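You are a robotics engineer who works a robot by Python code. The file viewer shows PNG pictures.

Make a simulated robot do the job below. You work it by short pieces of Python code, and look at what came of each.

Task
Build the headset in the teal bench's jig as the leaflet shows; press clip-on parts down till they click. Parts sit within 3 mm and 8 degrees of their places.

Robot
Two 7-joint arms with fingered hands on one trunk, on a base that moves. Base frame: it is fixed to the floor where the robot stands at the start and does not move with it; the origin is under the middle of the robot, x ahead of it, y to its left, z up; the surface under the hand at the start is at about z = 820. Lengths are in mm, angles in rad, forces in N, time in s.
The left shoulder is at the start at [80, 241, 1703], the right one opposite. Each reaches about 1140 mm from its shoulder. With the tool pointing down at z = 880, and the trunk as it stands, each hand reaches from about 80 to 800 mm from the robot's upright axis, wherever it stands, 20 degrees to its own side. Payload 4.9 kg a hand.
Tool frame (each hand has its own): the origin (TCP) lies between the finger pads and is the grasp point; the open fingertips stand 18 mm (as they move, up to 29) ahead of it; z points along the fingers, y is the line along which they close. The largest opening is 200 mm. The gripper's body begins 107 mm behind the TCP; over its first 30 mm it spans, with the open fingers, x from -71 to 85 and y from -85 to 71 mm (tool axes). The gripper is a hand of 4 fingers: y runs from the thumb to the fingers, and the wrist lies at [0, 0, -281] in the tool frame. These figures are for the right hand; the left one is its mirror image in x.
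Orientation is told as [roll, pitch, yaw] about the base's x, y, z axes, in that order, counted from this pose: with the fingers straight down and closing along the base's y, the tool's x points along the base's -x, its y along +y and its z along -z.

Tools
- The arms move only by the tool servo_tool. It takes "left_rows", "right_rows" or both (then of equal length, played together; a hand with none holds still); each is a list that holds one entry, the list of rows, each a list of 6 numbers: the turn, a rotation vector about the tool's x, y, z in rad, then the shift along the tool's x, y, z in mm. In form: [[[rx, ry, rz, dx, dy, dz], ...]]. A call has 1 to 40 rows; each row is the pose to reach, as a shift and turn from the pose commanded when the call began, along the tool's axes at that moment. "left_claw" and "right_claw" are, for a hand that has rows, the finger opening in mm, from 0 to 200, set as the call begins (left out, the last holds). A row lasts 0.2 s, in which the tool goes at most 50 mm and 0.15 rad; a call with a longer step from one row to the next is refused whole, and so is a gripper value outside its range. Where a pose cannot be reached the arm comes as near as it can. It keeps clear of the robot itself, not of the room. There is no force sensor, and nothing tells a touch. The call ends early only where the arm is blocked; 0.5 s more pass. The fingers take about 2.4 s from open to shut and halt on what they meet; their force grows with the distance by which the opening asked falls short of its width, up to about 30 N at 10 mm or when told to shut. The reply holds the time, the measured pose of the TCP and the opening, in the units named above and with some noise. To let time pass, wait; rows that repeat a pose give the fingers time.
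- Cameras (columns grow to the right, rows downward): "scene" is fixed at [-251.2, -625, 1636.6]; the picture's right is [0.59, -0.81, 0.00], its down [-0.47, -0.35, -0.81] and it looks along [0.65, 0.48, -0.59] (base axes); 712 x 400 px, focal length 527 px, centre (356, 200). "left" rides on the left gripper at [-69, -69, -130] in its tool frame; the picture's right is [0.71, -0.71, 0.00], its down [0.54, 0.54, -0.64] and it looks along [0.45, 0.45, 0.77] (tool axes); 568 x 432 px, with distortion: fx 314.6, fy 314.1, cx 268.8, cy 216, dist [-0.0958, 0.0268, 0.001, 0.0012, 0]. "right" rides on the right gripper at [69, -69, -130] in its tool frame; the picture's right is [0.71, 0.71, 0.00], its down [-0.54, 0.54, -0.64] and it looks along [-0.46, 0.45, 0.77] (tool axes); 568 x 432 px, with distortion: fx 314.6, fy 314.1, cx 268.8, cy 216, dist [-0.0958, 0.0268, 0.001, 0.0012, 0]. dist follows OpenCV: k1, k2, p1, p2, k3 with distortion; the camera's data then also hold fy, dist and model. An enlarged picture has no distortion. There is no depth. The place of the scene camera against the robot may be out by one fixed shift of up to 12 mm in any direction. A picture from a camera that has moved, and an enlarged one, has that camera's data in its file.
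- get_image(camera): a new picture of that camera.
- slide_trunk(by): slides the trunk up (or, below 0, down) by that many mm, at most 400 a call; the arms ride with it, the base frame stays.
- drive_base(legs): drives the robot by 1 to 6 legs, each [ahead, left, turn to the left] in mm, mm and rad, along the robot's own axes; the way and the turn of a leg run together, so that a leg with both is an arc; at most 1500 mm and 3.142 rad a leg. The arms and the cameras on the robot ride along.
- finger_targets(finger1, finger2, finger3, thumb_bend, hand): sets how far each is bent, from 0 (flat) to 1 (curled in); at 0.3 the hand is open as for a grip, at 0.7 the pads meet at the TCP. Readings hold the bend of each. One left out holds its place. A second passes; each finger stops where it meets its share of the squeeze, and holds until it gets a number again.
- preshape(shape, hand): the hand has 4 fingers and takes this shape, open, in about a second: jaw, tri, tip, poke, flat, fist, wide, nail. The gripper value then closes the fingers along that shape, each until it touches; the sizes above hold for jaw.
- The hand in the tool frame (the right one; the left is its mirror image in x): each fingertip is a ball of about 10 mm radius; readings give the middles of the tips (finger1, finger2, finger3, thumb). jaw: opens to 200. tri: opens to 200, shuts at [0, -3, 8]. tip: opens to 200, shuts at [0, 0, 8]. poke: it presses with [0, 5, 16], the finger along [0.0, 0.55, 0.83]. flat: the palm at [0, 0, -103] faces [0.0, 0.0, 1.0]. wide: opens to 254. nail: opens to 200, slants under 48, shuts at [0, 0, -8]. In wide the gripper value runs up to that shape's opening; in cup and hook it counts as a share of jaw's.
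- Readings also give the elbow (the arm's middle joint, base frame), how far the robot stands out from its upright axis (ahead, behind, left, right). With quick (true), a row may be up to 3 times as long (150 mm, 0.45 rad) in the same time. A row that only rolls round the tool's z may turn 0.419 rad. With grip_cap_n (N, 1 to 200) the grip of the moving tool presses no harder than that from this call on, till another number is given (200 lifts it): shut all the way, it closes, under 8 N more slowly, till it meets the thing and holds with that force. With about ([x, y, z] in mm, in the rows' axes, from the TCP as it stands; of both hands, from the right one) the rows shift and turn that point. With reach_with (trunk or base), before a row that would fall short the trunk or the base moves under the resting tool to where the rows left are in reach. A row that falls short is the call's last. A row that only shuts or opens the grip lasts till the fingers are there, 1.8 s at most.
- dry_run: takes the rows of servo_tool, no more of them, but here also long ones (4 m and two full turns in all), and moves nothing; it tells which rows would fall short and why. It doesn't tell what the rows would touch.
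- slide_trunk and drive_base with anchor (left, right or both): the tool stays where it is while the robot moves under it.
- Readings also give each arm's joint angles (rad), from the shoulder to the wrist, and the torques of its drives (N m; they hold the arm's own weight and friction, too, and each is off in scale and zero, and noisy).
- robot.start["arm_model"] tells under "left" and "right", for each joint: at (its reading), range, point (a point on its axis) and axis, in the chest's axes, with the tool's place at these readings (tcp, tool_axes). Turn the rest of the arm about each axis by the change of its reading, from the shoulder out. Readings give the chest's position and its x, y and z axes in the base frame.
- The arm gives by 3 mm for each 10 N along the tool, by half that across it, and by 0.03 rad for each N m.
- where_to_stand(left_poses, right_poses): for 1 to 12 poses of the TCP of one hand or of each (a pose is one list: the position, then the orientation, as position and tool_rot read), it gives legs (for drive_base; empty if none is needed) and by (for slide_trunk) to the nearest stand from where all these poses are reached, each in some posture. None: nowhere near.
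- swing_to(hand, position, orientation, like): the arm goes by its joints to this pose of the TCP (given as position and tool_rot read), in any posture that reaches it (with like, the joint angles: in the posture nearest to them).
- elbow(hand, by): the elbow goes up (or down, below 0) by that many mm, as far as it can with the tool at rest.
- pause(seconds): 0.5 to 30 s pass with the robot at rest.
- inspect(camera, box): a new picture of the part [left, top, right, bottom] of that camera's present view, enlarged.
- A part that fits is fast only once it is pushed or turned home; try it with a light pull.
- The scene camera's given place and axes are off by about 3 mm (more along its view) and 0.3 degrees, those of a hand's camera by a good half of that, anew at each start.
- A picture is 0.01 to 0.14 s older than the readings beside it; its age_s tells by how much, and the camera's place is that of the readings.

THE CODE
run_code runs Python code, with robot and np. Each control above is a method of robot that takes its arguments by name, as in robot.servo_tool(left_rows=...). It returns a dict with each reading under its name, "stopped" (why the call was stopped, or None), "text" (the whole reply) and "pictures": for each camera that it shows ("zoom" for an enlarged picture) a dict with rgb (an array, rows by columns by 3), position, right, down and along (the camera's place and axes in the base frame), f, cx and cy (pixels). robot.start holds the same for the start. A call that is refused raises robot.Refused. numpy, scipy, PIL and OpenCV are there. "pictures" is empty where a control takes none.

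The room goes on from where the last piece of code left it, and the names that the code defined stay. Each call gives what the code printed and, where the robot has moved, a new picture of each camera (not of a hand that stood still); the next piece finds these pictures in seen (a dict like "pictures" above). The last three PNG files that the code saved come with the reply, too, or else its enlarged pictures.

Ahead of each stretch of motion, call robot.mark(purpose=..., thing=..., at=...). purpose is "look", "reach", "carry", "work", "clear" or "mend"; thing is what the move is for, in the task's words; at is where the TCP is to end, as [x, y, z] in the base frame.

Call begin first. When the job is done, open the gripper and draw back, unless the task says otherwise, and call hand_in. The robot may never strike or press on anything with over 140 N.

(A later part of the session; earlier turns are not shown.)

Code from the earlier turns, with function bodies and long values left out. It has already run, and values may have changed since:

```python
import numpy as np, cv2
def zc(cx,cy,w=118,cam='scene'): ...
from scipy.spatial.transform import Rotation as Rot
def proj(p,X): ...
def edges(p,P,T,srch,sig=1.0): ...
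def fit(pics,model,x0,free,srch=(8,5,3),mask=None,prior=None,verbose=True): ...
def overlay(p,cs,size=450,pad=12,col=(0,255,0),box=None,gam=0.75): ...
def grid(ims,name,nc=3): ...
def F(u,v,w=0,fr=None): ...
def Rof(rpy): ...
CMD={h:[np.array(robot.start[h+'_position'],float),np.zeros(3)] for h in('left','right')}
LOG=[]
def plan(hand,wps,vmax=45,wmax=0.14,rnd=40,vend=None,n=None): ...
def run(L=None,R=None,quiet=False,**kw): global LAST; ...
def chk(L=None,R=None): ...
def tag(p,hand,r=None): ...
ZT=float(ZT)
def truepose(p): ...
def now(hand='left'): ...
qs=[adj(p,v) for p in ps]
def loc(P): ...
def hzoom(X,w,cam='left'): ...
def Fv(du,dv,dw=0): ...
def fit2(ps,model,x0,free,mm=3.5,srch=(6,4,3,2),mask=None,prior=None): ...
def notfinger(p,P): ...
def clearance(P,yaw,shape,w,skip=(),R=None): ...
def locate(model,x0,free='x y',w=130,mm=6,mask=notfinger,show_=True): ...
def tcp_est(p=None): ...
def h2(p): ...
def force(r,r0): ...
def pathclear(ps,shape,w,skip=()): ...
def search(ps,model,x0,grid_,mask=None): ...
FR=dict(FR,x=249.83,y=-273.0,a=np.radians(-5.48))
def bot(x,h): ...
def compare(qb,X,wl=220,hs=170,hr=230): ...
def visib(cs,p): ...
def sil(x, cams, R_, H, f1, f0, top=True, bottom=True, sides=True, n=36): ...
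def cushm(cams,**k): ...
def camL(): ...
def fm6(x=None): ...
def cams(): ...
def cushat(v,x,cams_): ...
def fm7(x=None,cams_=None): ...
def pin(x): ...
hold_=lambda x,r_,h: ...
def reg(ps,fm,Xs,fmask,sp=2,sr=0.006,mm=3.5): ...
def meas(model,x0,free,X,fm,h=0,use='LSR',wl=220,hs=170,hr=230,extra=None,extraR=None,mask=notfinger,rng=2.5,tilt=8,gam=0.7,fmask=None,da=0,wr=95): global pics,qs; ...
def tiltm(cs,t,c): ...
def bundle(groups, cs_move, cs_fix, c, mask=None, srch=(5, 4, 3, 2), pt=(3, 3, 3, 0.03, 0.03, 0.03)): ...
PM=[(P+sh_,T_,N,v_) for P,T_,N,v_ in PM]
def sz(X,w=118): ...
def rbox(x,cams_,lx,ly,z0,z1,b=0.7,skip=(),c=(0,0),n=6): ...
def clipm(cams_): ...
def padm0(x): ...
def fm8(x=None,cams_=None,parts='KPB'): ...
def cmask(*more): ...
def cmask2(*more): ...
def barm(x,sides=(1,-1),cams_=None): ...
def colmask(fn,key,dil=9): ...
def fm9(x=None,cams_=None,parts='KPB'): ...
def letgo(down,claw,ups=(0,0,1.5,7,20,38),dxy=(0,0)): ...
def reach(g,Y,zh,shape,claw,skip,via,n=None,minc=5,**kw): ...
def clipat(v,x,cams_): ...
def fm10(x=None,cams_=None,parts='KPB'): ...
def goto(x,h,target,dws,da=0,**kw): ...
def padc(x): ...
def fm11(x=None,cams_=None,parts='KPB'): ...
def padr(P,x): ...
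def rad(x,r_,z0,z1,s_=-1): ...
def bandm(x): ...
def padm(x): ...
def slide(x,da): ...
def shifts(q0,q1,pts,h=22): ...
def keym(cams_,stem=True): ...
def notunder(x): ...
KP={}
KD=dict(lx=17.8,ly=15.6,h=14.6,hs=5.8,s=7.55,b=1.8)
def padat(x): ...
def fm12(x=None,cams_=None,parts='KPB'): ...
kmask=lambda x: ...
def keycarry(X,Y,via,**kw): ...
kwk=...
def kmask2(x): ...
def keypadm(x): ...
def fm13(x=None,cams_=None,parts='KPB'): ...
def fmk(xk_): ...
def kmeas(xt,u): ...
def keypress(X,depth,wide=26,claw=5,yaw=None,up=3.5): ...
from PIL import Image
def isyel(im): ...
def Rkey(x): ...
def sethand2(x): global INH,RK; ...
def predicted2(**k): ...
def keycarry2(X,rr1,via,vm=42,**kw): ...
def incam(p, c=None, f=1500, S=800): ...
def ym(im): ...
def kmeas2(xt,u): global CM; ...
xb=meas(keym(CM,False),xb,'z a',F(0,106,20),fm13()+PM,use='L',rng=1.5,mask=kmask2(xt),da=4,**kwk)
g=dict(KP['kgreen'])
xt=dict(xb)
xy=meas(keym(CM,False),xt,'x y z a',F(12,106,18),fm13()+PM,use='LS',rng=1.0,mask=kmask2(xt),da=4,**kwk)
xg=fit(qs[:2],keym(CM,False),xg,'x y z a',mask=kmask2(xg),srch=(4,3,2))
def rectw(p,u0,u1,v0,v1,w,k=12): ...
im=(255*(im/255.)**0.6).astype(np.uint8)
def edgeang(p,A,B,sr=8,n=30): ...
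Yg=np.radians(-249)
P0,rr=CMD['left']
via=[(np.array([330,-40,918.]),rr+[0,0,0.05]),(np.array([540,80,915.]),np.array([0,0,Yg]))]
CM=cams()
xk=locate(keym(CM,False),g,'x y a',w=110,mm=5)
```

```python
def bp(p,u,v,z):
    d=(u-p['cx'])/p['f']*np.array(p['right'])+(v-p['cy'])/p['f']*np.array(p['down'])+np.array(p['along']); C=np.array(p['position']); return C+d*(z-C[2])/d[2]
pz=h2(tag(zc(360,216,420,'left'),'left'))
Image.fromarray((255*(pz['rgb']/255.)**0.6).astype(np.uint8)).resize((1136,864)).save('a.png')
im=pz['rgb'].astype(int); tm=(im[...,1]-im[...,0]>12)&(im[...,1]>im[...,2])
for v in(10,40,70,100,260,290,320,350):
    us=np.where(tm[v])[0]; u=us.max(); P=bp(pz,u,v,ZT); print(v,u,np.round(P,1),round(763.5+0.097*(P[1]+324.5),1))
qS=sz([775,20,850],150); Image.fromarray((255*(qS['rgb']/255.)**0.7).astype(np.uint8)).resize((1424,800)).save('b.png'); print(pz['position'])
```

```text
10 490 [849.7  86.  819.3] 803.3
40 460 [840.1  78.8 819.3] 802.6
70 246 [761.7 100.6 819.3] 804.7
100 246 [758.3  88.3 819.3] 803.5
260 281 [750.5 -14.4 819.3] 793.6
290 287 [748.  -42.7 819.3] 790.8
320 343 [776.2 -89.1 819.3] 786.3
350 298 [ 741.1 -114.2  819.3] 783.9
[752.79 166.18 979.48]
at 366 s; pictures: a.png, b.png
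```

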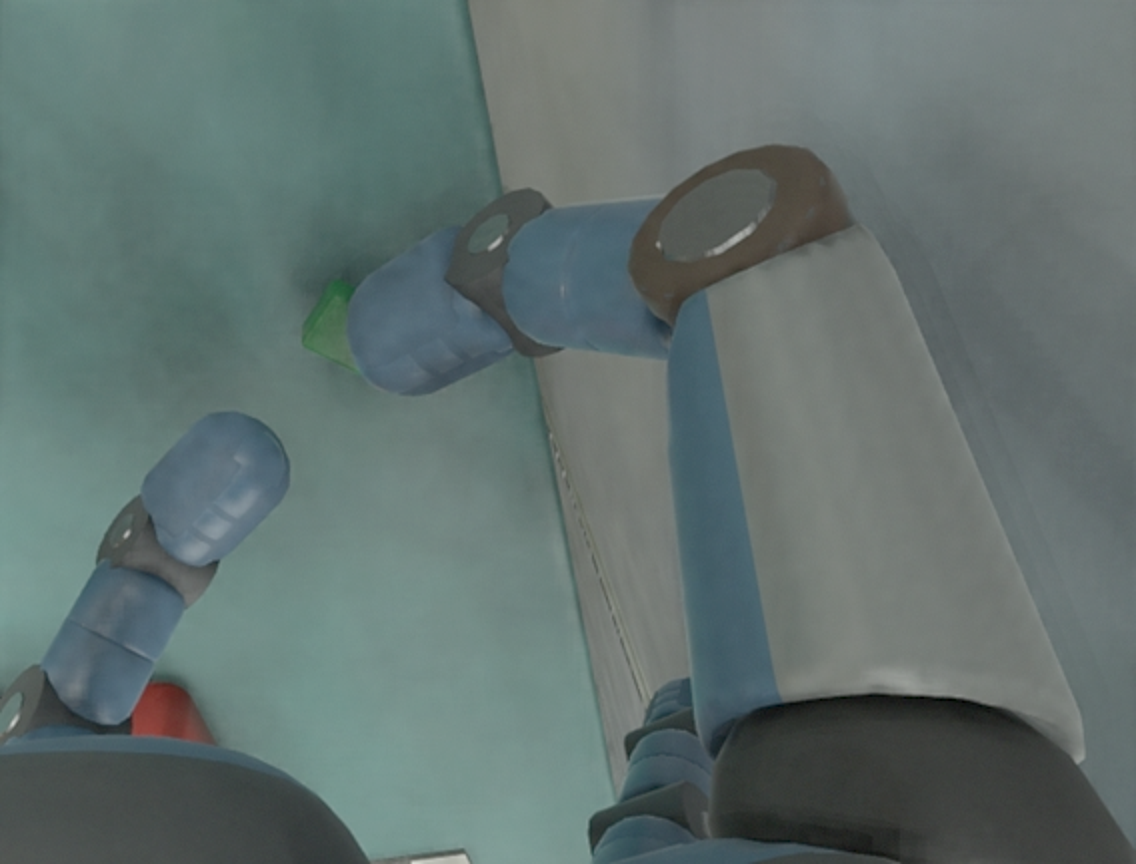

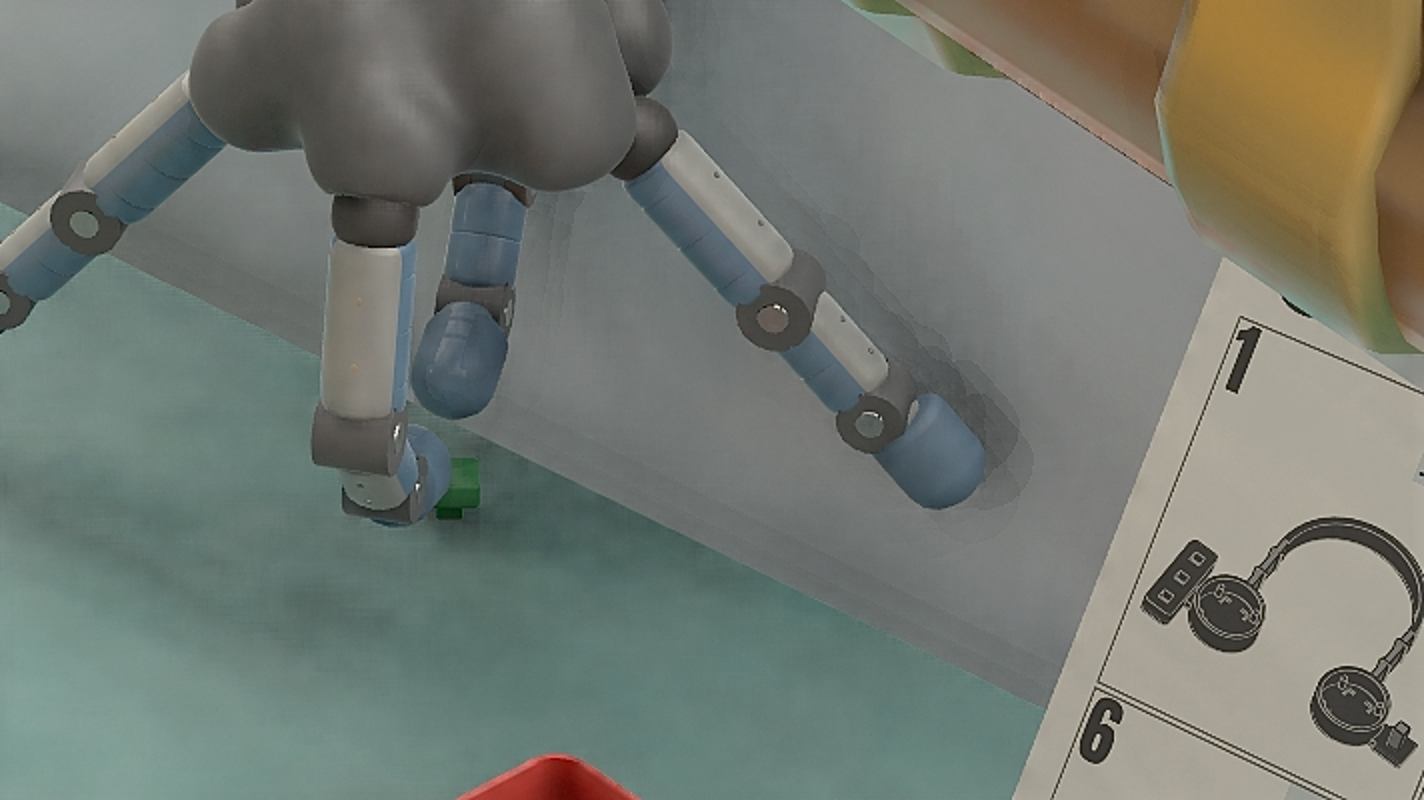

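```python
Rh=Rof(CMD['left'][1]); T0=now()[0]
def bpt(p,u,v,ax,val):
    d=(u-p['cx'])/p['f']*np.array(p['right'])+(v-p['cy'])/p['f']*np.array(p['down'])+np.array(p['along']); C=Rh.T@(np.array(p['position'])-T0); d=Rh.T@d; return C+d*(val-C[ax])/d[ax]
for xx in(-9,-10,-11): print(xx,[np.round(bpt(pz,u/2,v/2,0,xx),1) for u,v in((715,213),(790,150),(810,165),(632,255),(490,232))])
# knuckle of the opposite finger in the scene picture
for w_ in(26,22):
  for a in(-249,-248,-247.5):
    print(w_,a,clearance([xk['x']-1.0,xk['y'],829.5],np.radians(a),'nail',w_,('kgreen',)))
```

```text
-9 [array([ -9. , -73.9, -43.1]), array([ -9. , -83.4, -41.5]), array([ -9. , -83.5, -46.1]), array([ -9. , -64.2, -40.1]), array([ -9. , -48.5, -10.6])]
-10 [array([-10. , -73.8, -44.6]), array([-10. , -83.2, -43. ]), array([-10. , -83.2, -47.5]), array([-10. , -64.3, -41.6]), array([-10. , -48.9, -12.6])]
-11 [array([-11. , -73.7, -46. ]), array([-11. , -82.9, -44.5]), array([-11. , -83. , -48.9]), array([-11. , -64.4, -43.1]), array([-11. , -49.2, -14.6])]
26 -249 (3.0, 'wall')
26 -248 (2.0, 'wall')
26 -247.5 (1.0, 'wall')
22 -249 (4.0, 'wall')
22 -248 (2.0, 'wall')
22 -247.5 (1.0, 'wall')
at 366 s; pictures: none, as the robot has not moved
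```

```python
P0,rr=CMD['left']; P=P0+np.array([xk['x']-0.6,xk['y']-0.2,829.1])-tcp_est()
r=run(plan('left',[(np.r_[P[:2],P[2]+11],rr),(P,rr)],vmax=10,rnd=6),left_claw=22.5); print(r['left_fingertips'],force(r,LOG[-2]))
X=np.array([xk['x'],xk['y'],xk['z']+8]); CM=cams(); q=hzoom(X,110); qS=sz(X,60)
x3=fit2([q,qS],keym(CM,True),xk,'x y z a',mm=3,mask=notfinger); print(tcp_est(),now()[0])
grid([overlay(q,keym(CM,False)(x3),600,box=(284,216,216),gam=0.7),overlay(qS,keym(CM,True)(x3),600,box=(*proj(qS,X),110),gam=0.7)],'a.png',2)
```

```text
left t 367.7 pos [721.3  75.2 829.4] -cmd [ 0.49 -1.47  1.03] rot err mrad [3.16 0.14 1.68] w 22.2 stopped None
[[-146.7, 0.2, -12.6], [-0.3, 21.0, -7.8], [146.4, -0.2, -12.6], [0.0, -21.9, -7.5]] [ 0.07  0.03 -0.51]
{'x': 722.59, 'y': 75.22, 'z': 817.62, 'a': np.float64(-57.08)} n 27 inl 0.70
[720.07  75.75 828.77] [720.05  76.03 826.91]
at 368 s; pictures: scene, left, a.png
```

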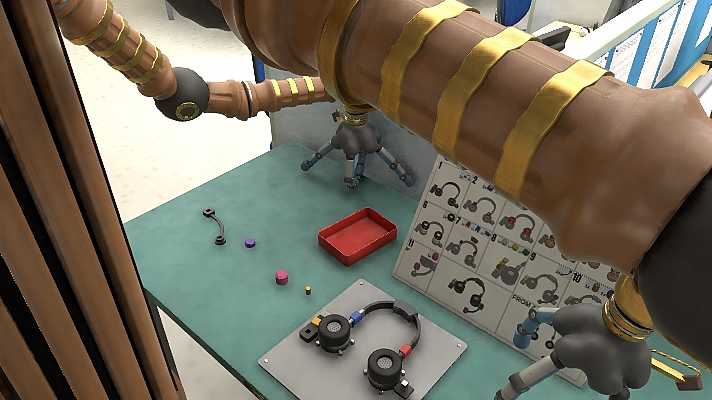

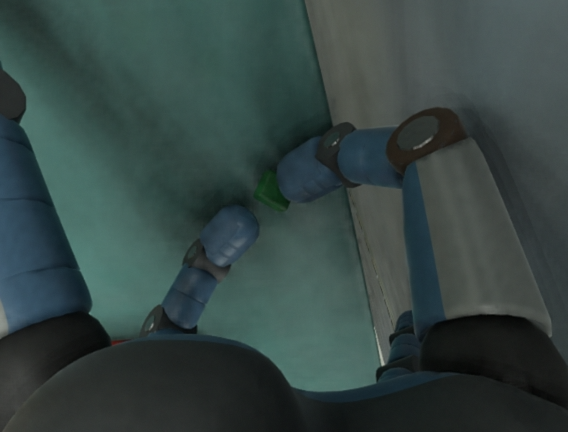

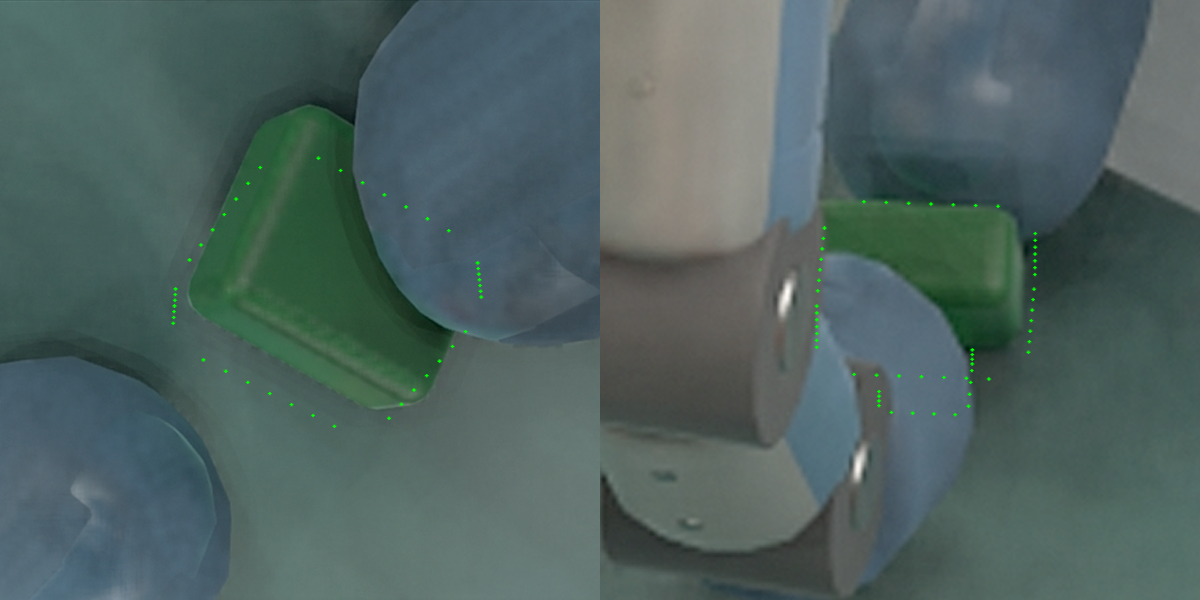

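```python
def isgreen(im):
    im=im.astype(float); return (im[...,1]>1.35*im[...,2])&(im[...,1]>1.35*im[...,0])
def gmask(p,P):
    if '_gm' not in p: p['_gm']=cv2.dilate(isgreen(p['rgb']).astype(np.uint8),np.ones((15,15),np.uint8))
    uv=proj(p,P).astype(int); H,W=p['_gm'].shape
    return (p['_gm'][np.clip(uv[:,1],0,H-1),np.clip(uv[:,0],0,W-1)]>0)&notfinger(p,P)
def tipped(x,th,da=0,dx=0,dy=0):
    a=x['a']+da; n=np.array([-np.sin(a),np.cos(a),0]); ax=np.cross([0,0,1],n); piv=np.array([x['x']+dx,x['y']+dy,x['z']])+n*3.9
    Rt=Rot.from_rotvec(ax*th).as_matrix(); o=piv+Rt@(-n*3.9); a_,tx,ty=Rot.from_matrix(Rt@Rot.from_euler('z',a).as_matrix()).as_euler('zxy')
    return dict(x,x=o[0],y=o[1],z=o[2],a=a_,tx=tx,ty=ty)
ims=[]
for th in(20,30,40):
    y=tipped(dict(xk,z=ZT-1),np.radians(th)); ims+=[overlay(q,keym(CM,True)(y),500,box=(284,216,216),gam=0.6),overlay(qS,keym(CM,True)(y),500,box=(*proj(qS,X),110),gam=0.6)]
grid([ims[i] for i in(0,2,4,1,3,5)],'a.png',3)
print(q['position'],[np.round(hzoom(X,110)['position'],2) for i in range(3)])
```

```text
[759.58 164.23 958.56] [array([759.58, 164.23, 958.56]), array([759.58, 164.23, 958.56]), array([759.58, 164.23, 958.56])]
at 368 s; pictures: a.png
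```

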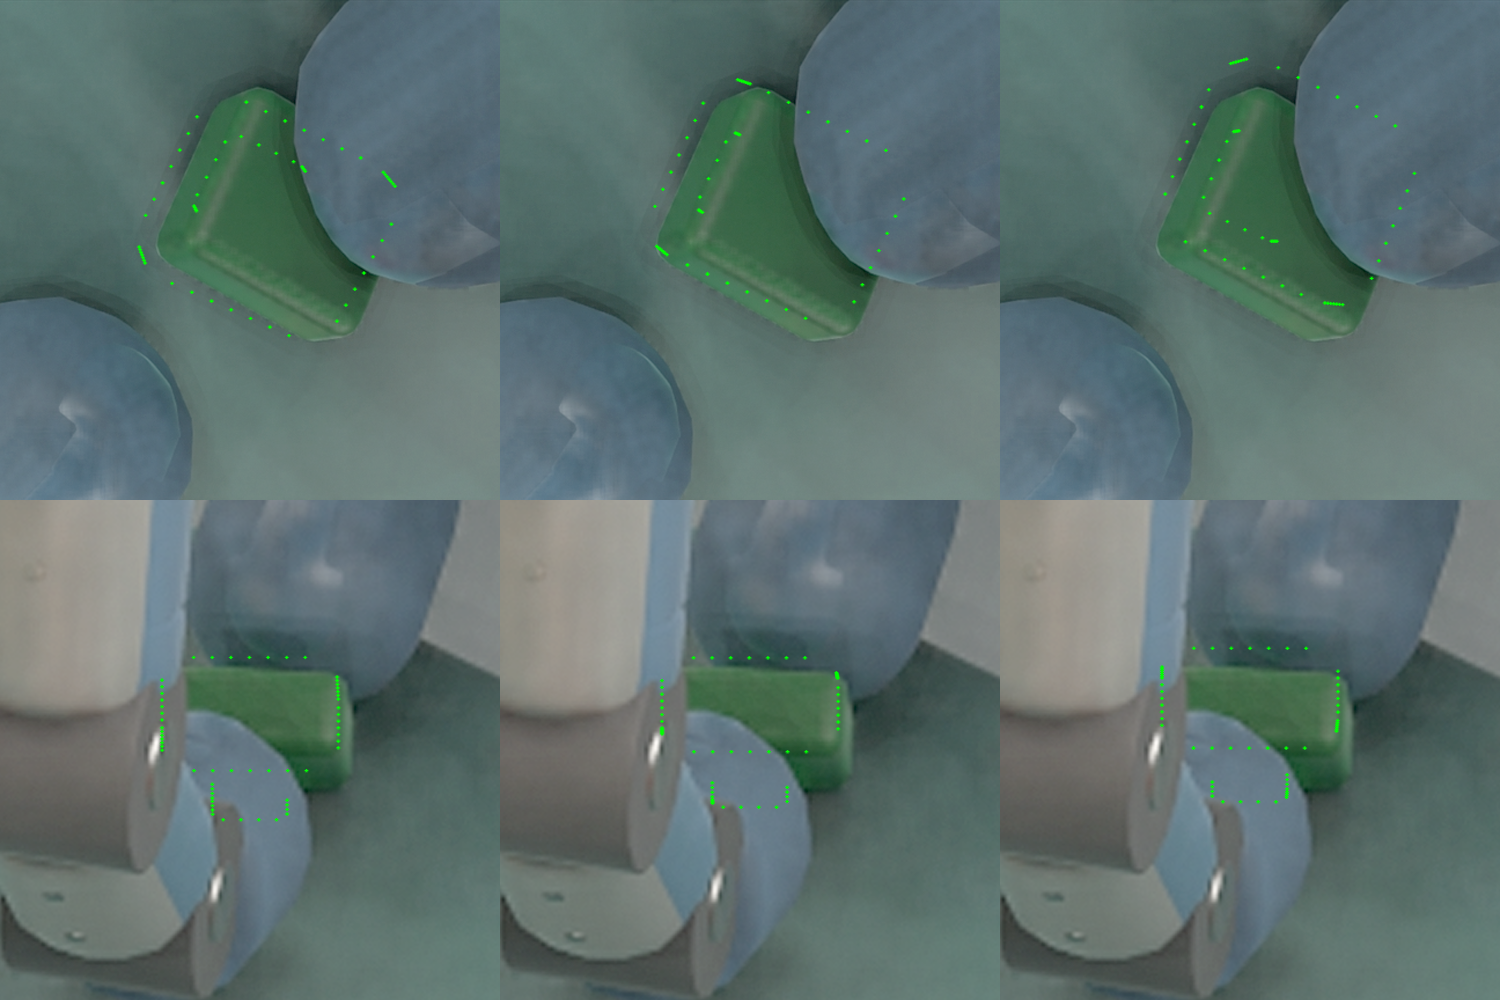

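```python
res=[]
for th in(30,36,42,48,54):
    def mdl(y): return keym(CM[:2],False)(tipped(dict(xk,z=y['z']),y['tx'],y['a'],y['x'],y['y']))
    y=dict(x=0,y=0,z=ZT-0.5,a=0,tx=np.radians(th))
    y=search([q,qS],mdl,y,dict(x=np.arange(-4,3,0.7),y=np.arange(-4,3,0.7)),gmask)
    y=fit([q,qS],mdl,y,'x y z a tx',mask=gmask,srch=(8,5,3,2)); res.append(y)
ims=[]
for y in res[0::2]:
    c=keym(CM,True)(tipped(dict(xk,z=y['z']),y['tx'],y['a'],y['x'],y['y'])); ims+=[overlay(q,c,500,box=(284,216,216),gam=0.6),overlay(qS,c,500,box=(*proj(qS,X),110),gam=0.6)]
grid([ims[i] for i in(0,2,4,1,3,5)],'a.png',3)
```

```text
{'x': -0.28, 'y': -2.09, 'z': 817.93, 'a': np.float64(1.5), 'tx': np.float64(32.55)} n 44 inl 0.75
{'x': -0.64, 'y': -2.31, 'z': 817.71, 'a': np.float64(0.19), 'tx': np.float64(34.7)} n 46 inl 0.63
{'x': -3.02, 'y': -2.64, 'z': 818.02, 'a': np.float64(-6.13), 'tx': np.float64(42.53)} n 47 inl 0.81
{'x': -3.27, 'y': -2.96, 'z': 818.0, 'a': np.float64(-5.73), 'tx': np.float64(44.43)} n 46 inl 0.83
{'x': -2.52, 'y': -3.46, 'z': 818.02, 'a': np.float64(-1.78), 'tx': np.float64(43.61)} n 47 inl 0.68
at 368 s; pictures: a.png
```

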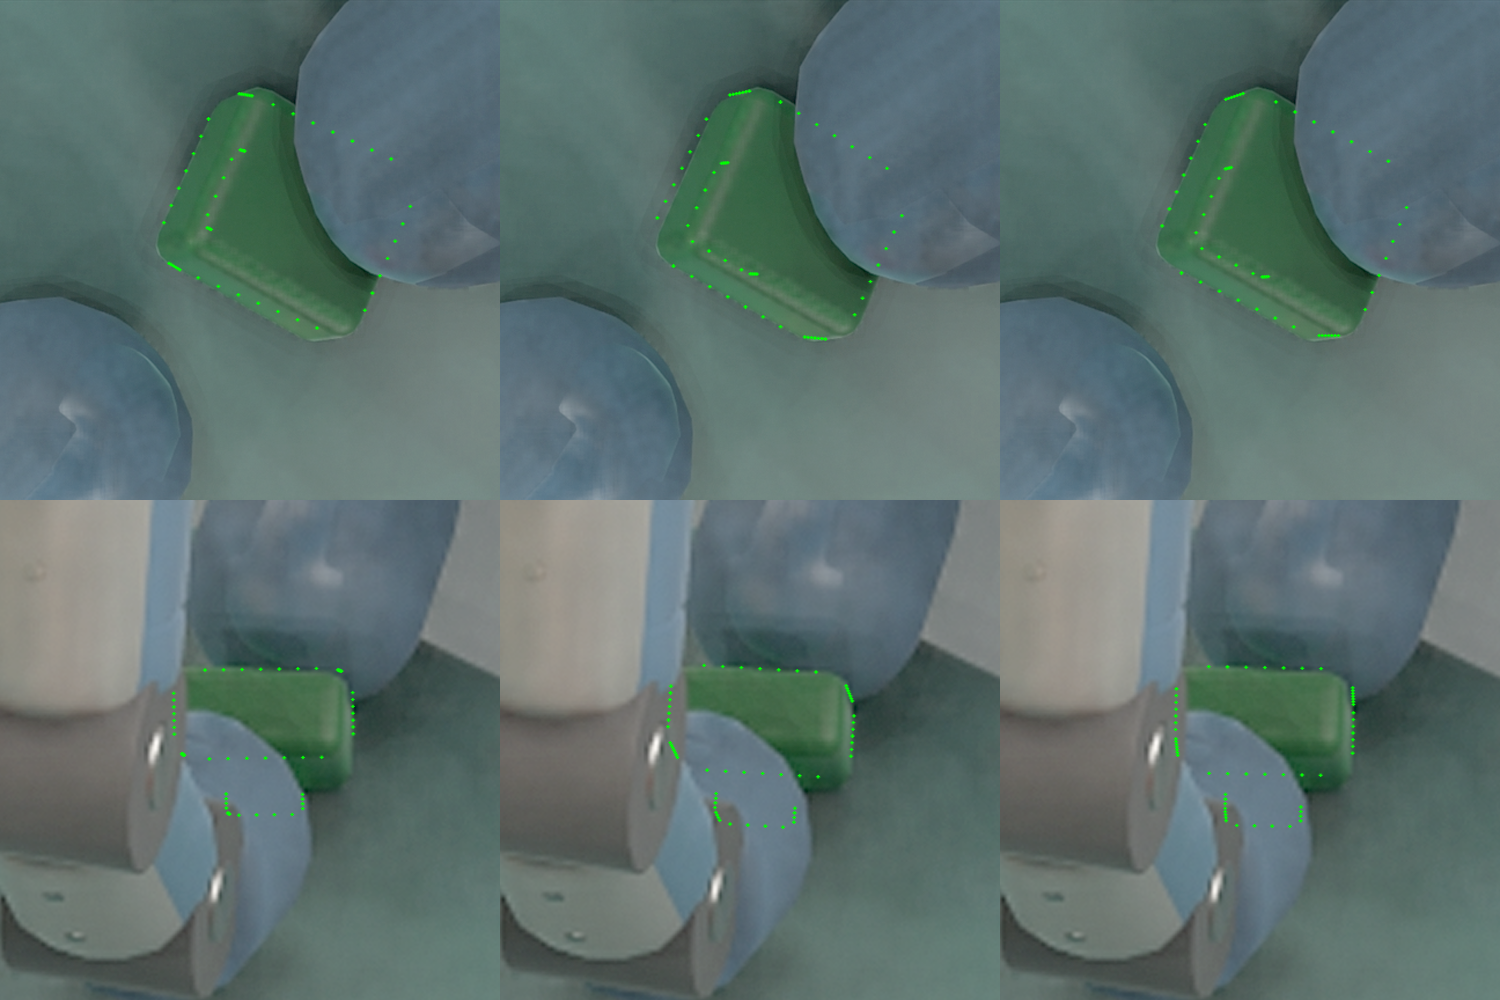

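```python
res=[]
for th in(50,56,62):
    y=dict(x=-3,y=-3,z=818.3,a=0,tx=np.radians(th))
    y=search([q,qS],mdl,y,dict(x=np.arange(-5,5,0.6),y=np.arange(-5,5,0.6),z=np.arange(-1,1.1,0.5)),gmask)
    y=fit([q,qS],mdl,y,'x y z a tx',mask=gmask,srch=(8,5,3,2)); res.append(y)
ims=[]
for y in res:
    c=keym(CM,True)(tipped(dict(xk,z=y['z']),y['tx'],y['a'],y['x'],y['y'])); ims+=[overlay(q,c,600,box=(284,216,216),gam=0.6),overlay(qS,c,600,box=(*proj(qS,X),110),gam=0.6)]
grid([ims[i] for i in(0,2,4,1,3,5)],'a.png',3)
```

```text
{'x': -3.27, 'y': -2.96, 'z': 818.0, 'a': np.float64(-5.73), 'tx': np.float64(44.4)} n 46 inl 0.83
{'x': -4.27, 'y': -4.63, 'z': 818.09, 'a': np.float64(-2.79), 'tx': np.float64(52.86)} n 49 inl 0.59
{'x': -7.37, 'y': -6.3, 'z': 819.36, 'a': np.float64(-5.71), 'tx': np.float64(71.29)} n 38 inl 0.66
at 368 s; pictures: a.png
```

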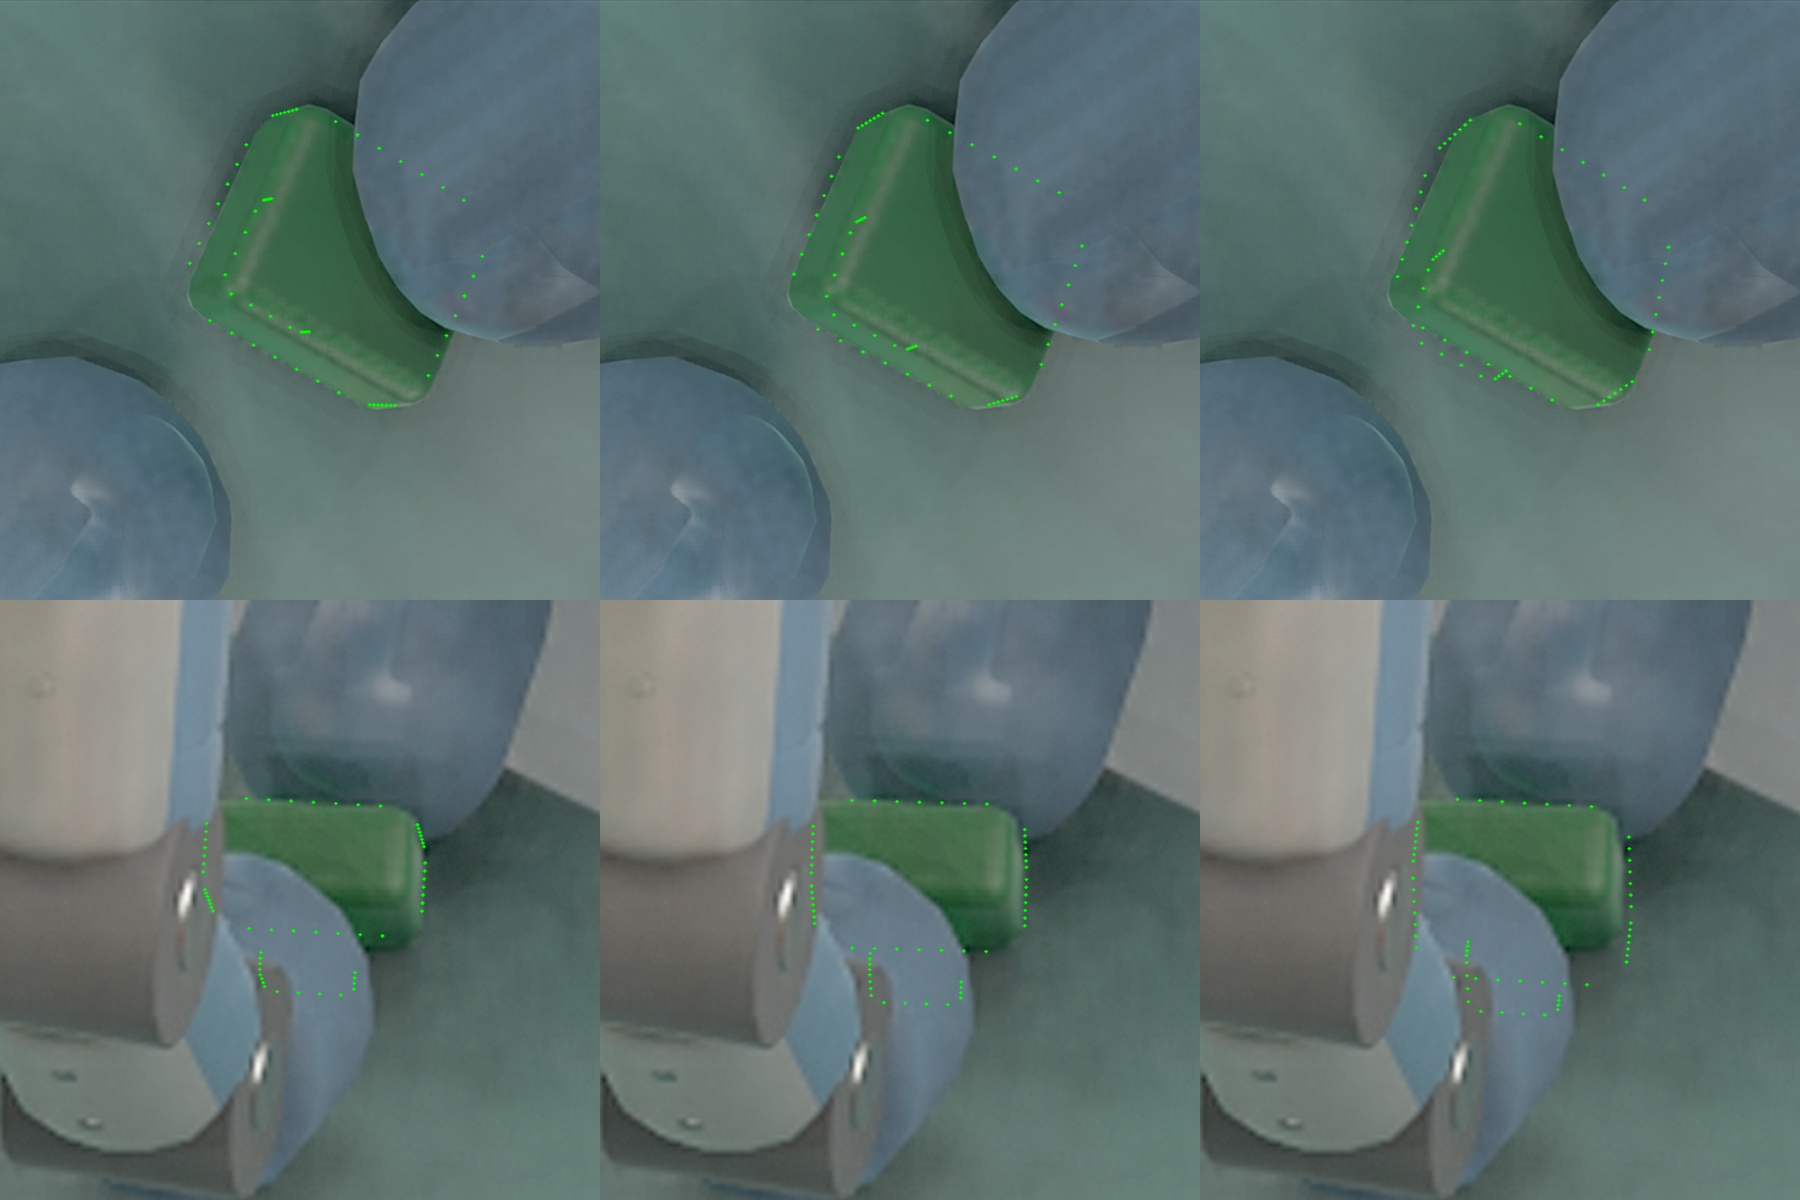

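```python
y=dict(res[1],tx=np.radians(54.5)); y=fit([q,qS],mdl,y,'x y z a',mask=gmask,srch=(5,3,2))
ak=xk['a']+y['a']; n_=np.array([-np.sin(ak),np.cos(ak),0]); l_=np.array([np.cos(ak),np.sin(ak),0]); piv=np.array([xk['x']+y['x'],xk['y']+y['y'],y['z']])+3.9*n_
Rh=Rof(CMD['left'][1]); Tq=np.array(q['position'])-Rh@np.array([-69,-69,-130]); print(Tq,truepose(q)[0],tcp_est())
th=Tq+Rh@np.array([0,-21.7,-7.8]); d=th-piv; print('thumb n,l,z',d@n_,d@l_,d[2],np.degrees(ak))
P0,rr=CMD['left']; dz=25.0-(d[2]-0.4)
def sw(n,z,f=1): return (P0+n_*(n-d@n_)-l_*(d@l_)*f+[0,0,z],rr)
ps=[sw(d@n_-0.5,3,0.2),sw(d@n_-3,dz-0.5,0.7),sw(16,dz)]+[sw(n,dz) for n in(12.5,9,5.5,2,-1,-3.2)]
print(pathclear(ps,'nail',22.5,('kgreen',)),chk(ps)[:25],dz)
```

```text
{'x': -4.69, 'y': -4.48, 'z': 818.1, 'a': np.float64(-5.63)} n 47 inl 0.68
[719.89  75.09 828.56] [720.17  74.73 828.72] [720.07  75.75 828.77]
thumb n,l,z 22.300079101266817 3.1198850108224376 18.2607235869408 -59.194531606981826
[(6.0, 'wall'), (9.0, 'wall'), (12.0, 'wall'), (15.0, 'wall'), (17.0, 'wall'), (20.0, 'wall'), (23.0, 'wall'), (26.0, 'wall'), (27.0, 'wall')] every row is in reach
lef 7.1392764130592
at 368 s; pictures: scene
```

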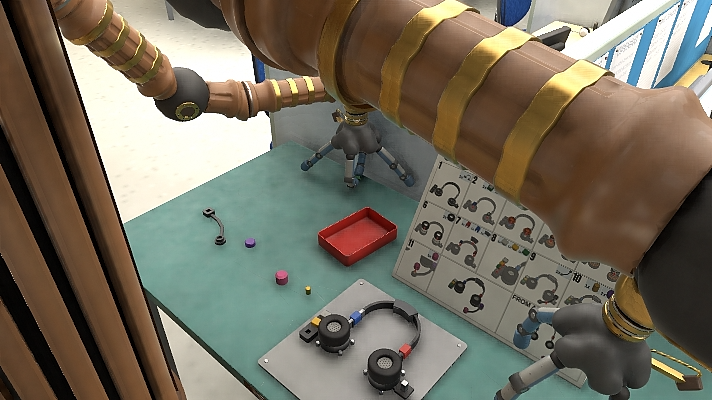

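```python
robot.mark(purpose='mend',thing='green key',at=[float(v) for v in ps[-1][0]])
r0=run([ps[0],ps[1],sw(15,dz+0.3)]); print(r0['left_fingertips'])
q=hzoom(X,110); qS=sz(X,60); CM=cams()
y=fit([q,qS],mdl,y,'x y z a',mask=gmask,srch=(8,5,3,2))
ak=xk['a']+y['a']; n_=np.array([-np.sin(ak),np.cos(ak),0]); l_=np.array([np.cos(ak),np.sin(ak),0]); piv=np.array([xk['x']+y['x'],xk['y']+y['y'],y['z']])+3.9*n_
Tq=np.array(q['position'])-Rh@np.array([-69,-69,-130]); print(Tq,truepose(q)[0],tcp_est())
th=Tq+Rh@np.array([0,-21.7,-7.8]); d=th-piv; print('thumb n,l,z',d@n_,d@l_,d[2],np.degrees(ak))
c=keym(CM,True)(tipped(dict(xk,z=y['z']),y['tx'],y['a'],y['x'],y['y']))
ball=lambda p:[(th+10*(np.outer(np.cos(np.linspace(0,6.28,40)),p['right'])+np.outer(np.sin(np.linspace(0,6.28,40)),p['down'])),np.tile([1.,0,0],(40,1)),np.tile([0,0,1.],(40,1)),np.array(p['position']))]
grid([overlay(q,c,700,box=(284,216,216),gam=0.6),overlay(qS,c+ball(qS),700,box=(*proj(qS,X+[0,0,8]),170),gam=0.6)],'a.png',2)
```

```text
left t 368.7 pos [712.3  75.3 836. ] -cmd [-0.64 -0.31  0.19] rot err mrad [ 2.94 -2.08  0.68] w 22.2 stopped None
[[-146.7, 0.2, -12.6], [-0.3, 21.0, -7.8], [146.4, -0.2, -12.6], [0.0, -21.9, -7.5]]
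{'x': -4.65, 'y': -4.4, 'z': 817.79, 'a': np.float64(-4.24)} n 40 inl 0.70
[711.67  73.99 836.45] [711.88  73.88 836.46] [711.81  74.9  836.52]
thumb n,l,z 14.59945229730376 0.3543644744683455 26.45607955802427 -57.802243295441464
at 369 s; pictures: scene, left, a.png
```

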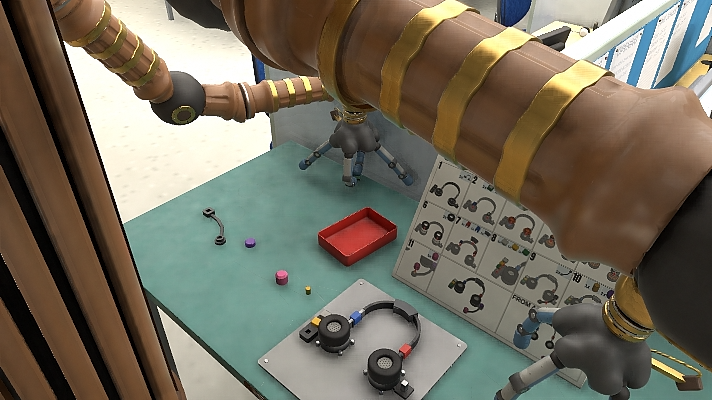

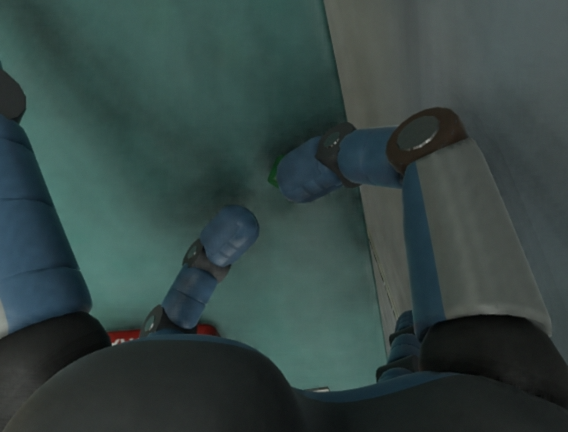

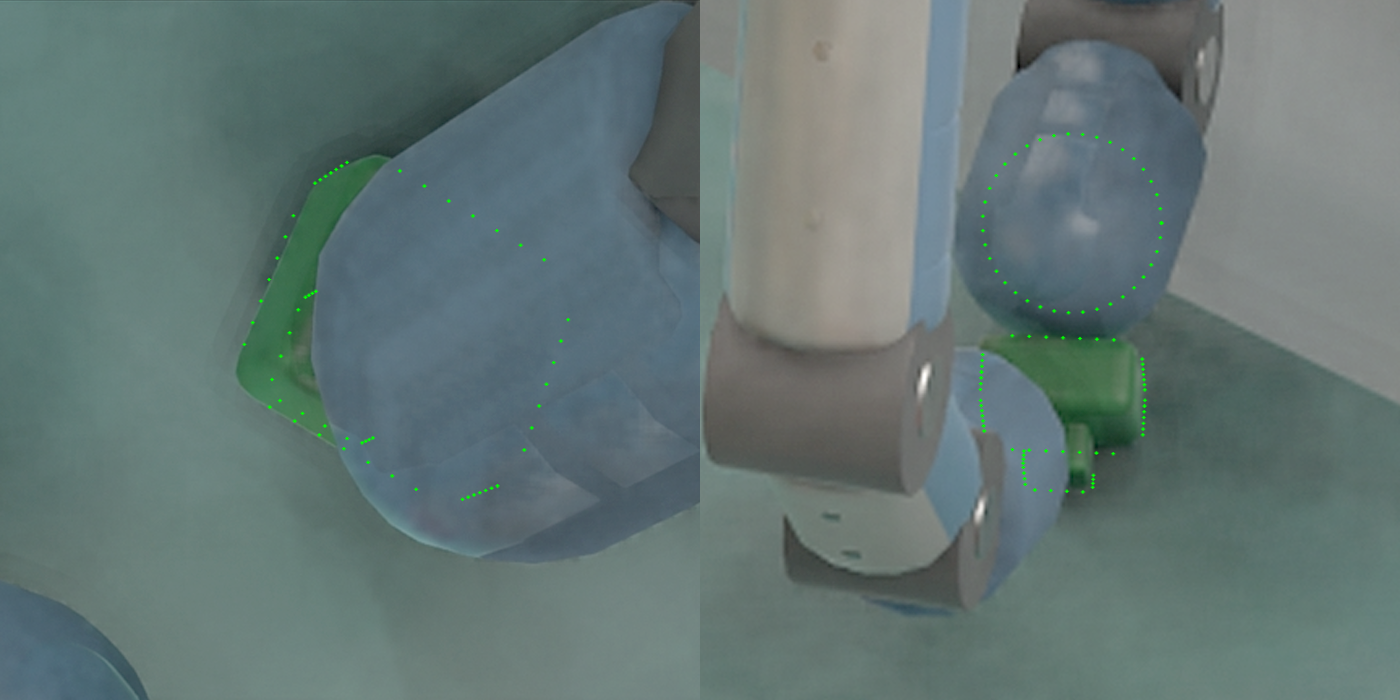

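```python
P0,rr=CMD['left']; n0=d@n_
ps=[(P0+n_*(n-n0)-l_*0.3+[0,0,z],rr) for n,z in((12.5,-0.4),(9.5,-0.6),(6.3,-0.6),(3.2,-0.6),(0.5,-0.5),(-1.5,-0.3))]
r=run(ps); print(r['left_fingertips'],force(r,r0))
q=hzoom(X,110); qS=sz(X,60); CM=cams()
xu=tipped(dict(xk,z=y['z']),0,y['a'],y['x'],y['y']); c=keym(CM,True)(xu)
grid([overlay(q,c,700,box=(284,216,216),gam=0.6),overlay(qS,c,700,box=(*proj(qS,X+[0,0,4]),170),gam=0.6)],'a.png',2)
```

```text
left t 370.1 pos [697.7  65.7 837.5] -cmd [-1.46 -1.58  1.99] rot err mrad [ 2.94 -2.08  1.68] w 22.2 stopped None
[[-146.7, 0.2, -12.6], [-0.3, 21.0, -7.8], [146.4, -0.2, -12.6], [0.0, -21.9, -7.5]] [-0.08 -0.14  0.87]
at 370 s; pictures: scene, left, a.png
```

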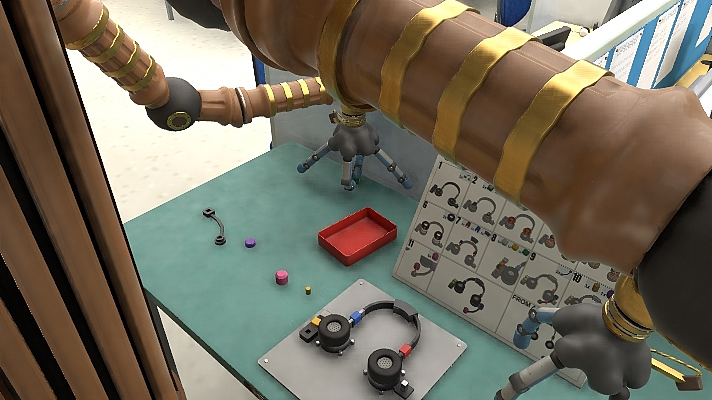

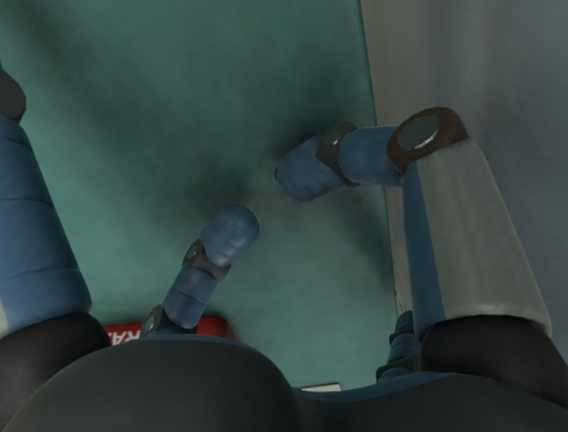

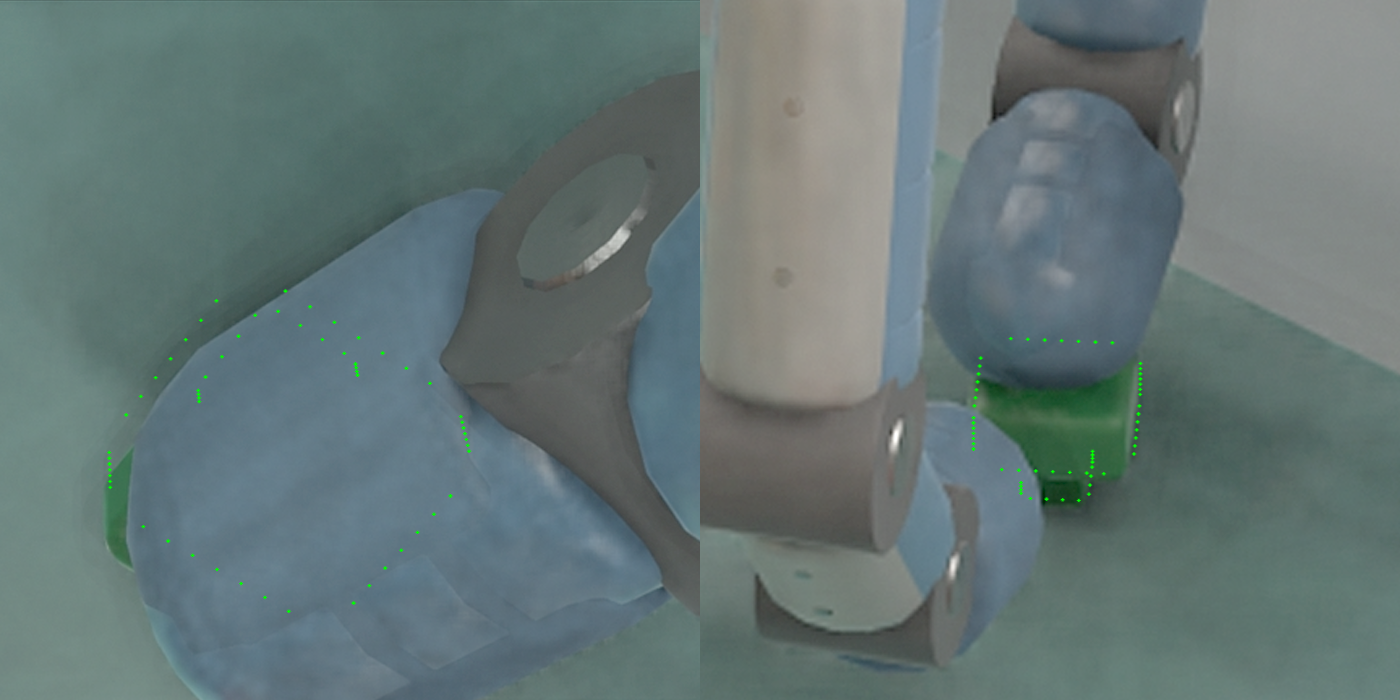

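```python
P0,rr=CMD['left']; r1=np.array([0,0,np.radians(-247.5)])
T=P0+np.array([xu['x']-0.8,xu['y']-0.6,847.5])-tcp_est()
ps=[(P0+[0,0,3],rr),(P0+[0,0,8],rr),(np.r_[P0[:2]*0.6+T[:2]*0.4,T[2]+1],(rr+r1)/2),(np.r_[P0[:2]*0.15+T[:2]*0.85,T[2]+1],r1),(T,r1)]
print(pathclear(ps,'nail',32,('kgreen',)))
r=run(ps[:2],quiet=True); r0=run(ps[2:],left_claw=32); print(r0['left_fingertips'])
X=np.array([xu['x'],xu['y'],xu['z']+8]); CM=cams(); q=hzoom(X,110); qS=sz(X,60)
x3=search([q,qS],keym(CM,False),dict(xu,tx=0,ty=0),dict(x=np.arange(-3,3.1,.5),y=np.arange(-3,3.1,.5),a=np.radians(np.arange(-8,8.1,2))),gmask)
x3=fit([q,qS],keym(CM,True),x3,'x y z a',mask=gmask,srch=(5,3,2)); print(tcp_est(),truepose(q)[0])
grid([overlay(q,keym(CM,False)(x3),600,box=(284,216,216),gam=0.7),overlay(qS,keym(CM,True)(x3),600,box=(*proj(qS,X),110),gam=0.7)],'a.png',2)
```

```text
[(21.0, 'wall'), (21.0, 'wall'), (15.0, 'wall'), (7.0, 'wall'), (5.0, 'wall')]
left t 371.8 pos [715.9  71.9 847.5] -cmd [-1.25 -0.66  1.76] rot err mrad [ 4.46 -0.32 -0.5 ] w 32.0 stopped None
[[-146.7, 0.2, -12.6], [0.6, 26.4, -8.2], [146.4, -0.2, -12.6], [0.4, -25.7, -7.8]]
{'x': 714.59, 'y': 71.12, 'z': 818.11, 'a': np.float64(-54.77)} n 62 inl 0.76
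[715.27  71.76 847.37] [715.4   70.74 847.32]
at 372 s; pictures: scene, left, a.png
```

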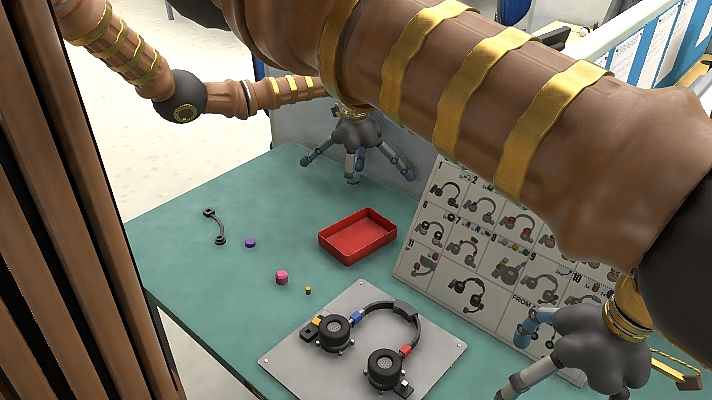

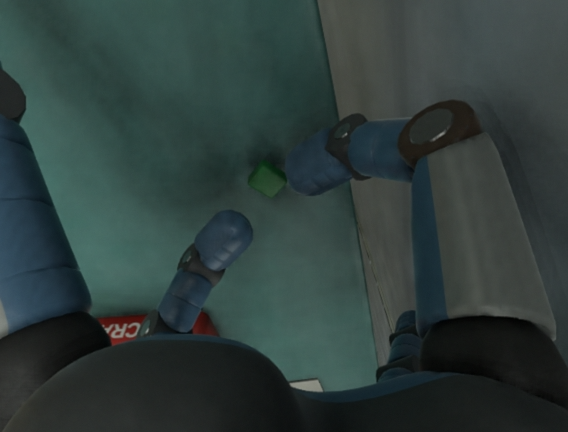

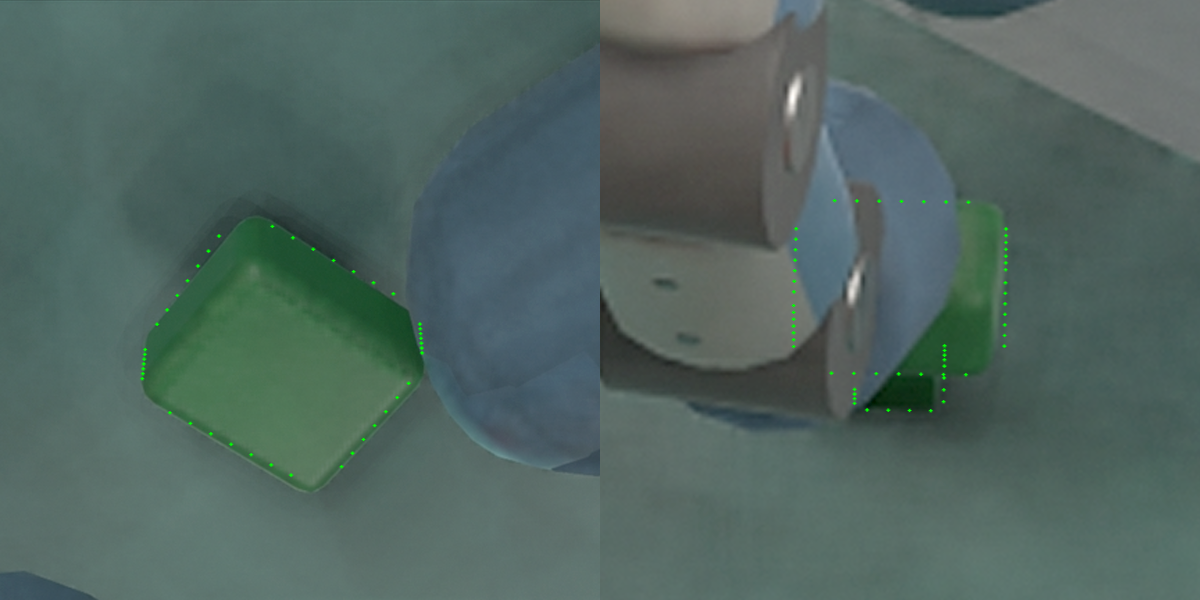

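```python
xl=fit([q],keym(CM,False),dict(x3,z=818.8),'x y a',mask=gmask,srch=(5,3,2))
robot.mark(purpose='reach',thing='green key',at=[xl['x'],xl['y'],828.4])
P0,rr=CMD['left']; Tq=0.5*(truepose(q)[0]+tcp_est()); P=P0+np.array([xl['x'],xl['y'],828.2])-Tq; print(P-P0)
r=run([(P0+(P-P0)*[fx,fx,f],rr) for fx,f in((0.6,0.15),(1,0.45),(1,0.75),(1,0.93),(1,1))]); print(r['left_fingertips'],force(r,r0))
CM=cams(); q=hzoom(X,110); qS=sz(X,60)
xl=fit2([q],keym(CM,False),xl,'x y a',mm=3,mask=gmask); print(tcp_est(),truepose(q)[0],Rof(rr).T@(np.array([xl['x'],xl['y'],xl['z']])-truepose(q)[0]))
grid([overlay(q,keym(CM,False)(xl),600,box=(284,216,216),gam=0.7),overlay(qS,keym(CM,True)(xl),600,box=(*proj(qS,X),110),gam=0.7)],'a.png',2)
```

```text
{'x': 714.73, 'y': 71.15, 'a': np.float64(-58.3)} n 36 inl 0.89
[ -0.61  -0.1  -19.14]
left t 373.3 pos [715.4  70.8 827.4] -cmd [-1.14 -1.66  0.8 ] rot err mrad [ 4.46 -0.32 -0.5 ] w 32.0 stopped None
[[-146.7, 0.2, -12.6], [0.6, 26.4, -8.2], [146.4, -0.2, -12.6], [0.4, -25.7, -7.8]] [ 0.05  0.27 -0.16]
{'x': 714.55, 'y': 70.73, 'a': np.float64(-58.56)} n 42 inl 0.79
[715.2   71.64 827.71] [715.32  70.62 827.66] [-0.4   0.67  8.86]
at 373 s; pictures: scene, left, a.png
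```

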